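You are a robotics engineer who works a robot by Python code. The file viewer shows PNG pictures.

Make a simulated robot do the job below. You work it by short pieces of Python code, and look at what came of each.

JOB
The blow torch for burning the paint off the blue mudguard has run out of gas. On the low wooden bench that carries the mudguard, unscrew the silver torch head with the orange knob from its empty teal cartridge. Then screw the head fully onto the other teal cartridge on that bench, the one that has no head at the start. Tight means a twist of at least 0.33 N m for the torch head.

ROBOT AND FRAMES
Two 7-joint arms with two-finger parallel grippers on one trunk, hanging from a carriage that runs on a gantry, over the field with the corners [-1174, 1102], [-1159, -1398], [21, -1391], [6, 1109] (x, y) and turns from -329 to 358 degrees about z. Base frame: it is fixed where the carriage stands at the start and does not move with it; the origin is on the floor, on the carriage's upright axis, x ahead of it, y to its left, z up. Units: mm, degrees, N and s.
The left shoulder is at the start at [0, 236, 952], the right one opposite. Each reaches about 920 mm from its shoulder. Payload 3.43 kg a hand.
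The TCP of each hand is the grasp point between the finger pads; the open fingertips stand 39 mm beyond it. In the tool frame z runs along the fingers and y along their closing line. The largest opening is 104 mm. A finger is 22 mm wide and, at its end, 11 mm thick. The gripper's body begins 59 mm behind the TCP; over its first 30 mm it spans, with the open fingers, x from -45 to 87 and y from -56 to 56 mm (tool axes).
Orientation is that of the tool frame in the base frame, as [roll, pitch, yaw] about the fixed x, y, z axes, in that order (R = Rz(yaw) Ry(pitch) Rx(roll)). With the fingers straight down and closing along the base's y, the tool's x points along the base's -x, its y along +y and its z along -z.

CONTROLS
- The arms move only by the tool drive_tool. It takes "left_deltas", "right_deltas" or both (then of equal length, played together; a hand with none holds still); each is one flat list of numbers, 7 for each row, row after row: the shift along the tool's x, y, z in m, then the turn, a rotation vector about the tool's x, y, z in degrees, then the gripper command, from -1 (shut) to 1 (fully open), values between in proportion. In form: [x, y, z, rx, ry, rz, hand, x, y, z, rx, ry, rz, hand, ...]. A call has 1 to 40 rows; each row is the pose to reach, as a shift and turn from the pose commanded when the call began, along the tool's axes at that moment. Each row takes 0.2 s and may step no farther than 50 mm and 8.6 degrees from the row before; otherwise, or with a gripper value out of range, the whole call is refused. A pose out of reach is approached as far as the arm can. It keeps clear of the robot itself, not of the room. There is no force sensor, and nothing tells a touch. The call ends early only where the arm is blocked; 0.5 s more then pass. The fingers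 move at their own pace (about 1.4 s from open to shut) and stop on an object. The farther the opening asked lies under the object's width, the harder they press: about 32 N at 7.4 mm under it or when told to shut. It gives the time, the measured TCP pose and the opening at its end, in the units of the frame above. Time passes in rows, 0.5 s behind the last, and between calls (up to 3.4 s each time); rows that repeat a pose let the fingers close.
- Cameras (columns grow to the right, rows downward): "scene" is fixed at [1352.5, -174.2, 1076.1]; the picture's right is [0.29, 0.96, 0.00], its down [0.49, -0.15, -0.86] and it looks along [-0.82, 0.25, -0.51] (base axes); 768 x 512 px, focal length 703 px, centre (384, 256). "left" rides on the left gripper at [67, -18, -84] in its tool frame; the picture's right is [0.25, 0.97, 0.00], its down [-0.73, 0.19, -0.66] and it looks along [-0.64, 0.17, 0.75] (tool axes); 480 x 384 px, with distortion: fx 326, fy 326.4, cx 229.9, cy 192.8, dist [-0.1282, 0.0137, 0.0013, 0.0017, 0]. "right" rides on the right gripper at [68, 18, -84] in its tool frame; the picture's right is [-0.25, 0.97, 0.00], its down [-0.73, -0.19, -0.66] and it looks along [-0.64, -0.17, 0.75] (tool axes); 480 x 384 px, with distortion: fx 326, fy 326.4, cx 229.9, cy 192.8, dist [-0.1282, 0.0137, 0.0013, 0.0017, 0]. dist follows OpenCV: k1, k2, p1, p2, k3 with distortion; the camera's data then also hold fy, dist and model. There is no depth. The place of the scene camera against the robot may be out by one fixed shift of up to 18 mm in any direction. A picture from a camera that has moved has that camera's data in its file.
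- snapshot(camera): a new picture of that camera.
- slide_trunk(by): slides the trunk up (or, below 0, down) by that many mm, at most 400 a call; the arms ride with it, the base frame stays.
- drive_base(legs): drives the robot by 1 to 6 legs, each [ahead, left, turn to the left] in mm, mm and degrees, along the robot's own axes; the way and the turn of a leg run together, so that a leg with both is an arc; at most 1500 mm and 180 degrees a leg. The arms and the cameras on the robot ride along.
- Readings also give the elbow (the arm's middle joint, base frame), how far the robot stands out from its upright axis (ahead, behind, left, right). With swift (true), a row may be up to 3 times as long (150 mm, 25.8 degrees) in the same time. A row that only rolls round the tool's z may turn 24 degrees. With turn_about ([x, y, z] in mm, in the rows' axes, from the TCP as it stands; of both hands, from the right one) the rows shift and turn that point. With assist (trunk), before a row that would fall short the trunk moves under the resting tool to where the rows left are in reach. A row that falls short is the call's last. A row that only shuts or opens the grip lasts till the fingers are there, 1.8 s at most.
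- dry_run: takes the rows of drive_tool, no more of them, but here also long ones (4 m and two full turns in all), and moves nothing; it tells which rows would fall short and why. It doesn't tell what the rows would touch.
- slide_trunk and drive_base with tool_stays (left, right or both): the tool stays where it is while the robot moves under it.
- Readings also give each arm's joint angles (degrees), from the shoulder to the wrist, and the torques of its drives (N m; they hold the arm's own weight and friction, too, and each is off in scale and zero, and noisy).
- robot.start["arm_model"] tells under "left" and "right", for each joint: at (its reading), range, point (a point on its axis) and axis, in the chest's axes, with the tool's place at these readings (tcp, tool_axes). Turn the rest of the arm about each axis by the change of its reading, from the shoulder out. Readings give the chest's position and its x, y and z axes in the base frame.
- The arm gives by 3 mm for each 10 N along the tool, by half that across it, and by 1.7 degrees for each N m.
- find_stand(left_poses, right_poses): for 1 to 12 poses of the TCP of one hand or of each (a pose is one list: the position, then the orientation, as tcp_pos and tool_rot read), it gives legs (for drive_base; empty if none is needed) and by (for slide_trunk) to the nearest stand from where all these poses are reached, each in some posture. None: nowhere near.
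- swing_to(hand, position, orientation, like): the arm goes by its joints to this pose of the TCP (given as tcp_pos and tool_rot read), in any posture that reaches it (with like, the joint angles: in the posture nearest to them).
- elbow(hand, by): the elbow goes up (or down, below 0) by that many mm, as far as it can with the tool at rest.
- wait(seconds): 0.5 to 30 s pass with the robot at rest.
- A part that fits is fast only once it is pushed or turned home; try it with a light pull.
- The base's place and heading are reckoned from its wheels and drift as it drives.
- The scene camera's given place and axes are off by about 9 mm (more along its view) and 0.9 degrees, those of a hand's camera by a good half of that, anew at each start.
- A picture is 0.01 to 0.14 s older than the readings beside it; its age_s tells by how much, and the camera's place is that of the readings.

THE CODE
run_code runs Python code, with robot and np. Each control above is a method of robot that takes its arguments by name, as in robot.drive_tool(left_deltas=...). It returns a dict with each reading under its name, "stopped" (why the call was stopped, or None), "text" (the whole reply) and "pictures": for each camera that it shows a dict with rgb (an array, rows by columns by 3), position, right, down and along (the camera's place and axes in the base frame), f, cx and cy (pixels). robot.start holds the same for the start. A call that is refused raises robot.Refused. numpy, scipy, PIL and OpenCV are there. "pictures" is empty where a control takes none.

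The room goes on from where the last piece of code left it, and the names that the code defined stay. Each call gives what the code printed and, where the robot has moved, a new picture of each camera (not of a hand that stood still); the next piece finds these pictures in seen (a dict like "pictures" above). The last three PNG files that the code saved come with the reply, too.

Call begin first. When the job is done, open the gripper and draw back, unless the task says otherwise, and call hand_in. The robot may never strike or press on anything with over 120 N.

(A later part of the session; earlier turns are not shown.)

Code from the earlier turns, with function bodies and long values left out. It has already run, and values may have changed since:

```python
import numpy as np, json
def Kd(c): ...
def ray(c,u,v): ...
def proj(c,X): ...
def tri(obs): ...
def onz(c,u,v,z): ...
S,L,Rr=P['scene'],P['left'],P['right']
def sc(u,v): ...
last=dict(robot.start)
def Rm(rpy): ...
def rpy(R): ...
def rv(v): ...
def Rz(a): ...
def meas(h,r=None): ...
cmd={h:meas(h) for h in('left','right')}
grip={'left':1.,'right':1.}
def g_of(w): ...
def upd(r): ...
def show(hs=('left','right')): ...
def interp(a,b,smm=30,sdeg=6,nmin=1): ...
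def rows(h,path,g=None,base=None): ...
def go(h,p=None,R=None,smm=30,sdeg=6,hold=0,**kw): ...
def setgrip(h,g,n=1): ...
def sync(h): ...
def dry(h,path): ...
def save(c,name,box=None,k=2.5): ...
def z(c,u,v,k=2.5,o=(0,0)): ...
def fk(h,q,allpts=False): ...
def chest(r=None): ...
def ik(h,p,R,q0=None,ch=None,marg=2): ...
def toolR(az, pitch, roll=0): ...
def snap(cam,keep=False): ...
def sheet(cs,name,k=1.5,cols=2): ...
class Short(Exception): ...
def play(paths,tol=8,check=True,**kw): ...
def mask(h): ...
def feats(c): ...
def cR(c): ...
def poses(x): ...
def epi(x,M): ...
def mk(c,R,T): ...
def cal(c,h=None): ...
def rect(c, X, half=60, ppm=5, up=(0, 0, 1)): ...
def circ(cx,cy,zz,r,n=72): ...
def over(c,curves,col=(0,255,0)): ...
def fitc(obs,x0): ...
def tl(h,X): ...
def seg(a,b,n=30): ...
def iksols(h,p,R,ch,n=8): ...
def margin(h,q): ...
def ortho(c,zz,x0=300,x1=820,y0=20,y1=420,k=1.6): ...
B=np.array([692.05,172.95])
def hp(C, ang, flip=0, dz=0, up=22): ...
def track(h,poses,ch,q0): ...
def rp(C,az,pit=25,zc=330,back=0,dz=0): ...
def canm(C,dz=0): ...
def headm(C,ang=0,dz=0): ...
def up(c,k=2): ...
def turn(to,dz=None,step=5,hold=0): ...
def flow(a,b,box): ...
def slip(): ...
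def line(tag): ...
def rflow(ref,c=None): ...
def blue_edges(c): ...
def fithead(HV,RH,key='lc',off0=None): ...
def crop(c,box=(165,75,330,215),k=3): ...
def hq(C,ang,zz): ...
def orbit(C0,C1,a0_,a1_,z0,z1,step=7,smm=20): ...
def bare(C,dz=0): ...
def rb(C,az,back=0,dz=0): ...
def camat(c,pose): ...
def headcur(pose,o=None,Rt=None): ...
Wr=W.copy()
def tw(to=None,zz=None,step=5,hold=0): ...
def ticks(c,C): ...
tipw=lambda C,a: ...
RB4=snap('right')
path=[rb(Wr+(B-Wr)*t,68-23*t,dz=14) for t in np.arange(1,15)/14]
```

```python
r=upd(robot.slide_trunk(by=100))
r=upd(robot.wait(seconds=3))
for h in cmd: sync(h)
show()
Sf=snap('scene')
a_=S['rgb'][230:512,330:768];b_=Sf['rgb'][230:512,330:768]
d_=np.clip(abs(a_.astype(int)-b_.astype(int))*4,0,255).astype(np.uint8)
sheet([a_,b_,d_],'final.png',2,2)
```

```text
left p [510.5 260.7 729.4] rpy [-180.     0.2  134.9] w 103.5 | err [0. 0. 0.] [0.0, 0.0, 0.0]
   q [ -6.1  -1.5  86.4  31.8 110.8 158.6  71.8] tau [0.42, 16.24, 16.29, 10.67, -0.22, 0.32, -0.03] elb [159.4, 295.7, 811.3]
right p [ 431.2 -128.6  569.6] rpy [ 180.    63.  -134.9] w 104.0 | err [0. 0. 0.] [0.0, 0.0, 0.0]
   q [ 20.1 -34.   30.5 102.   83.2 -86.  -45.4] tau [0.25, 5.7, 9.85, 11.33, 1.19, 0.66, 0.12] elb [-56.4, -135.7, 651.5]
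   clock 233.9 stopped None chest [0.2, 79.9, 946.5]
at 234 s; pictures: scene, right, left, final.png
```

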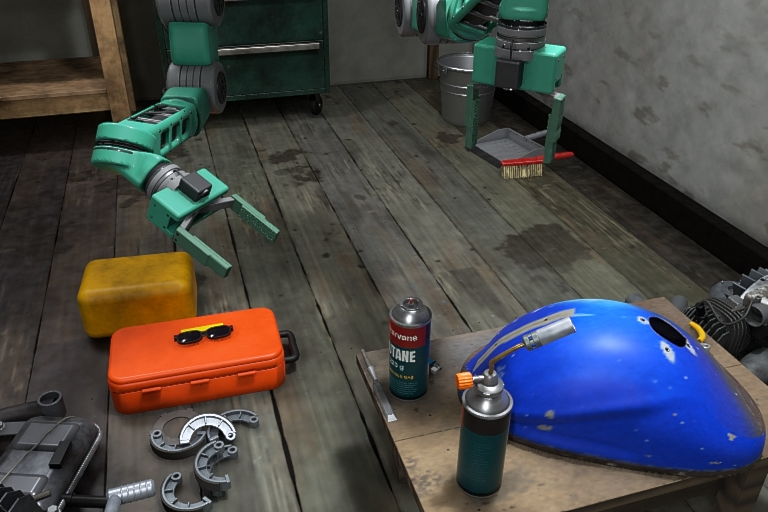

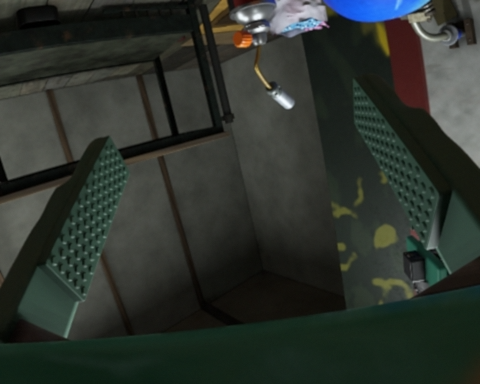

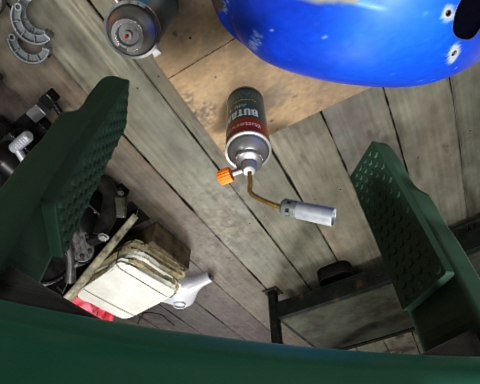

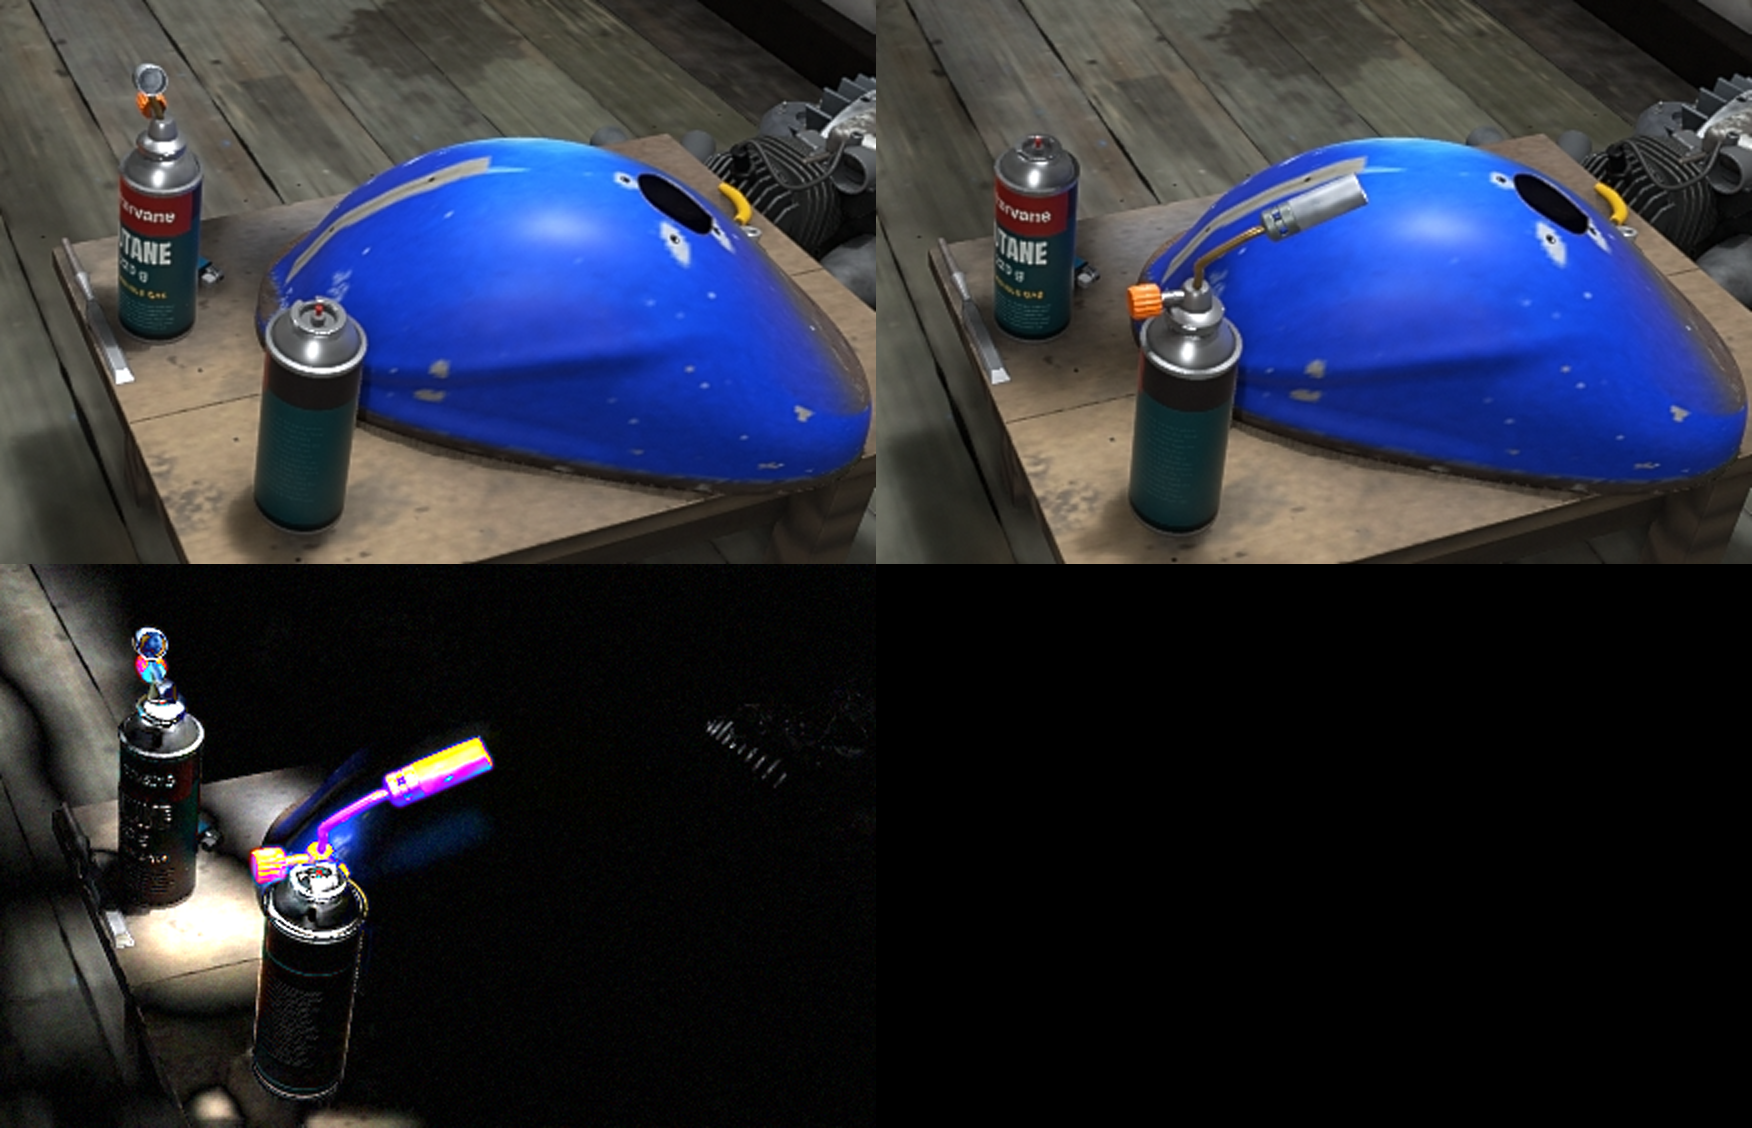

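View /workdir/runs/start0/final.png

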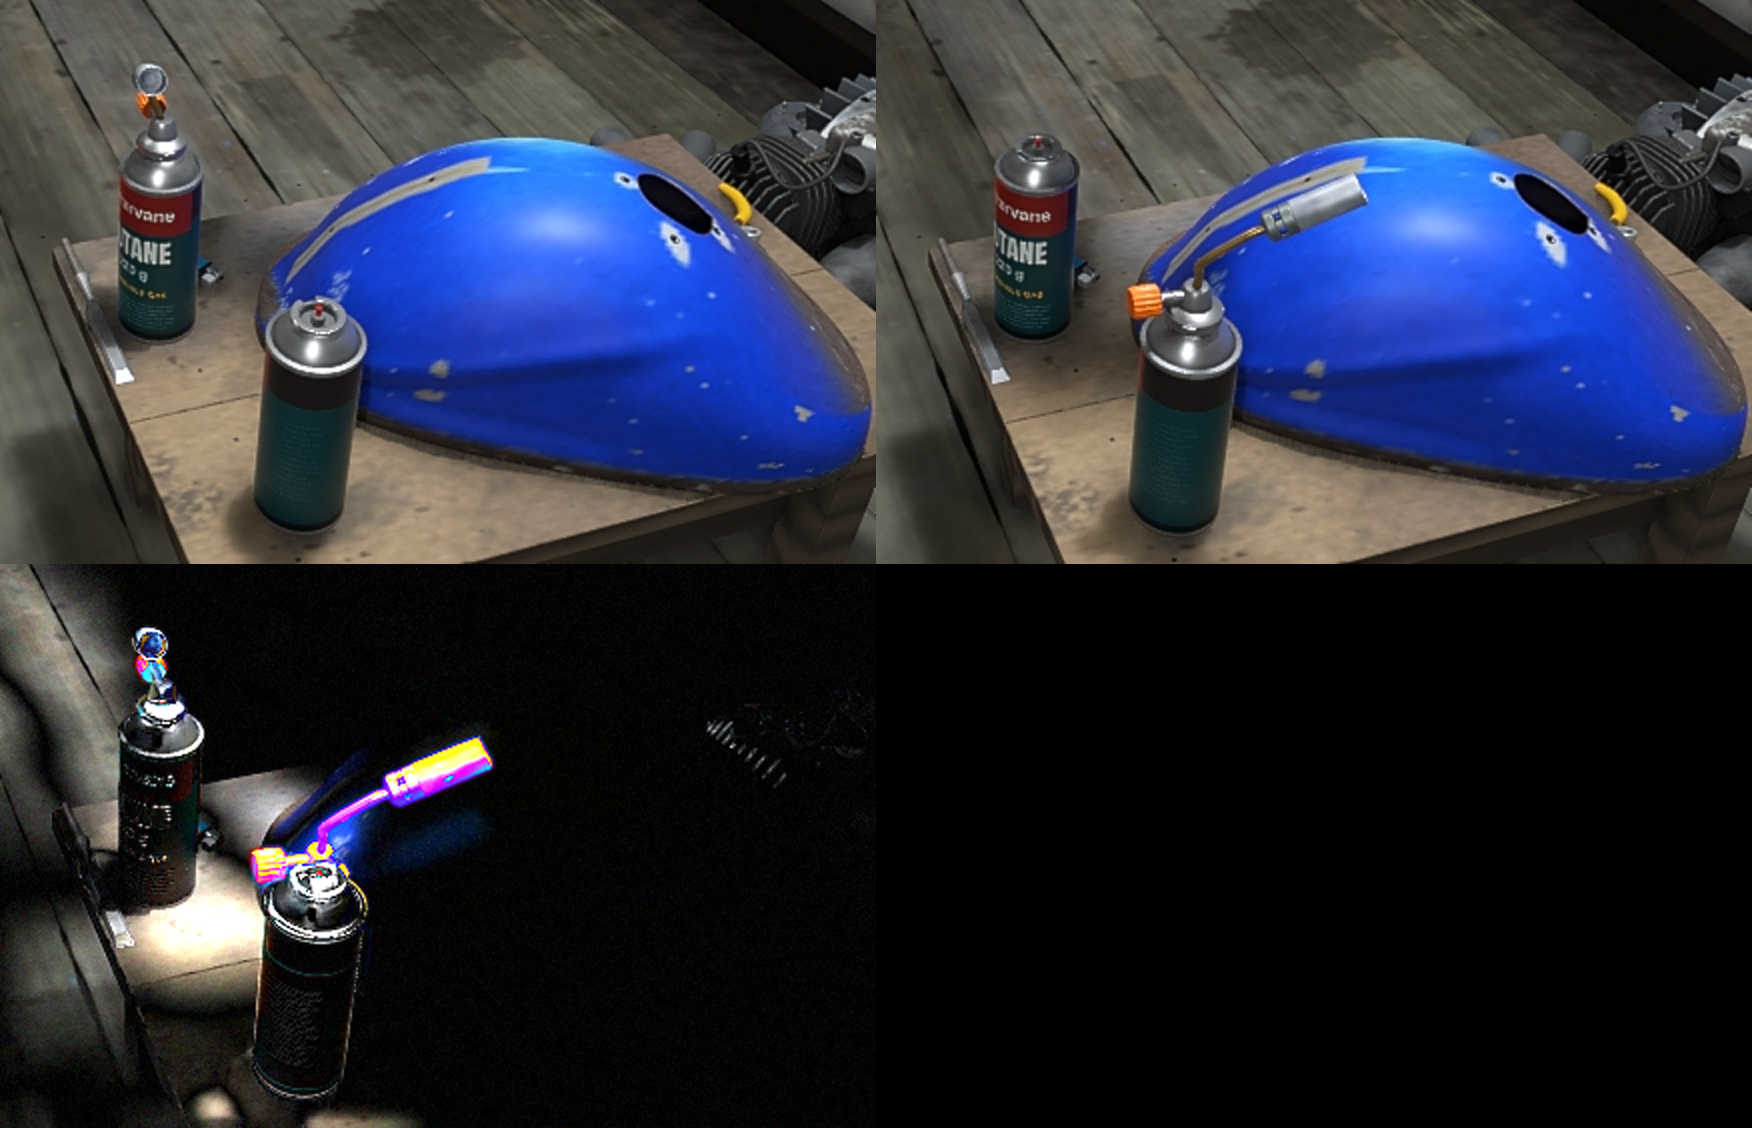

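Request:
hand_in()

```text
Handed in.
```

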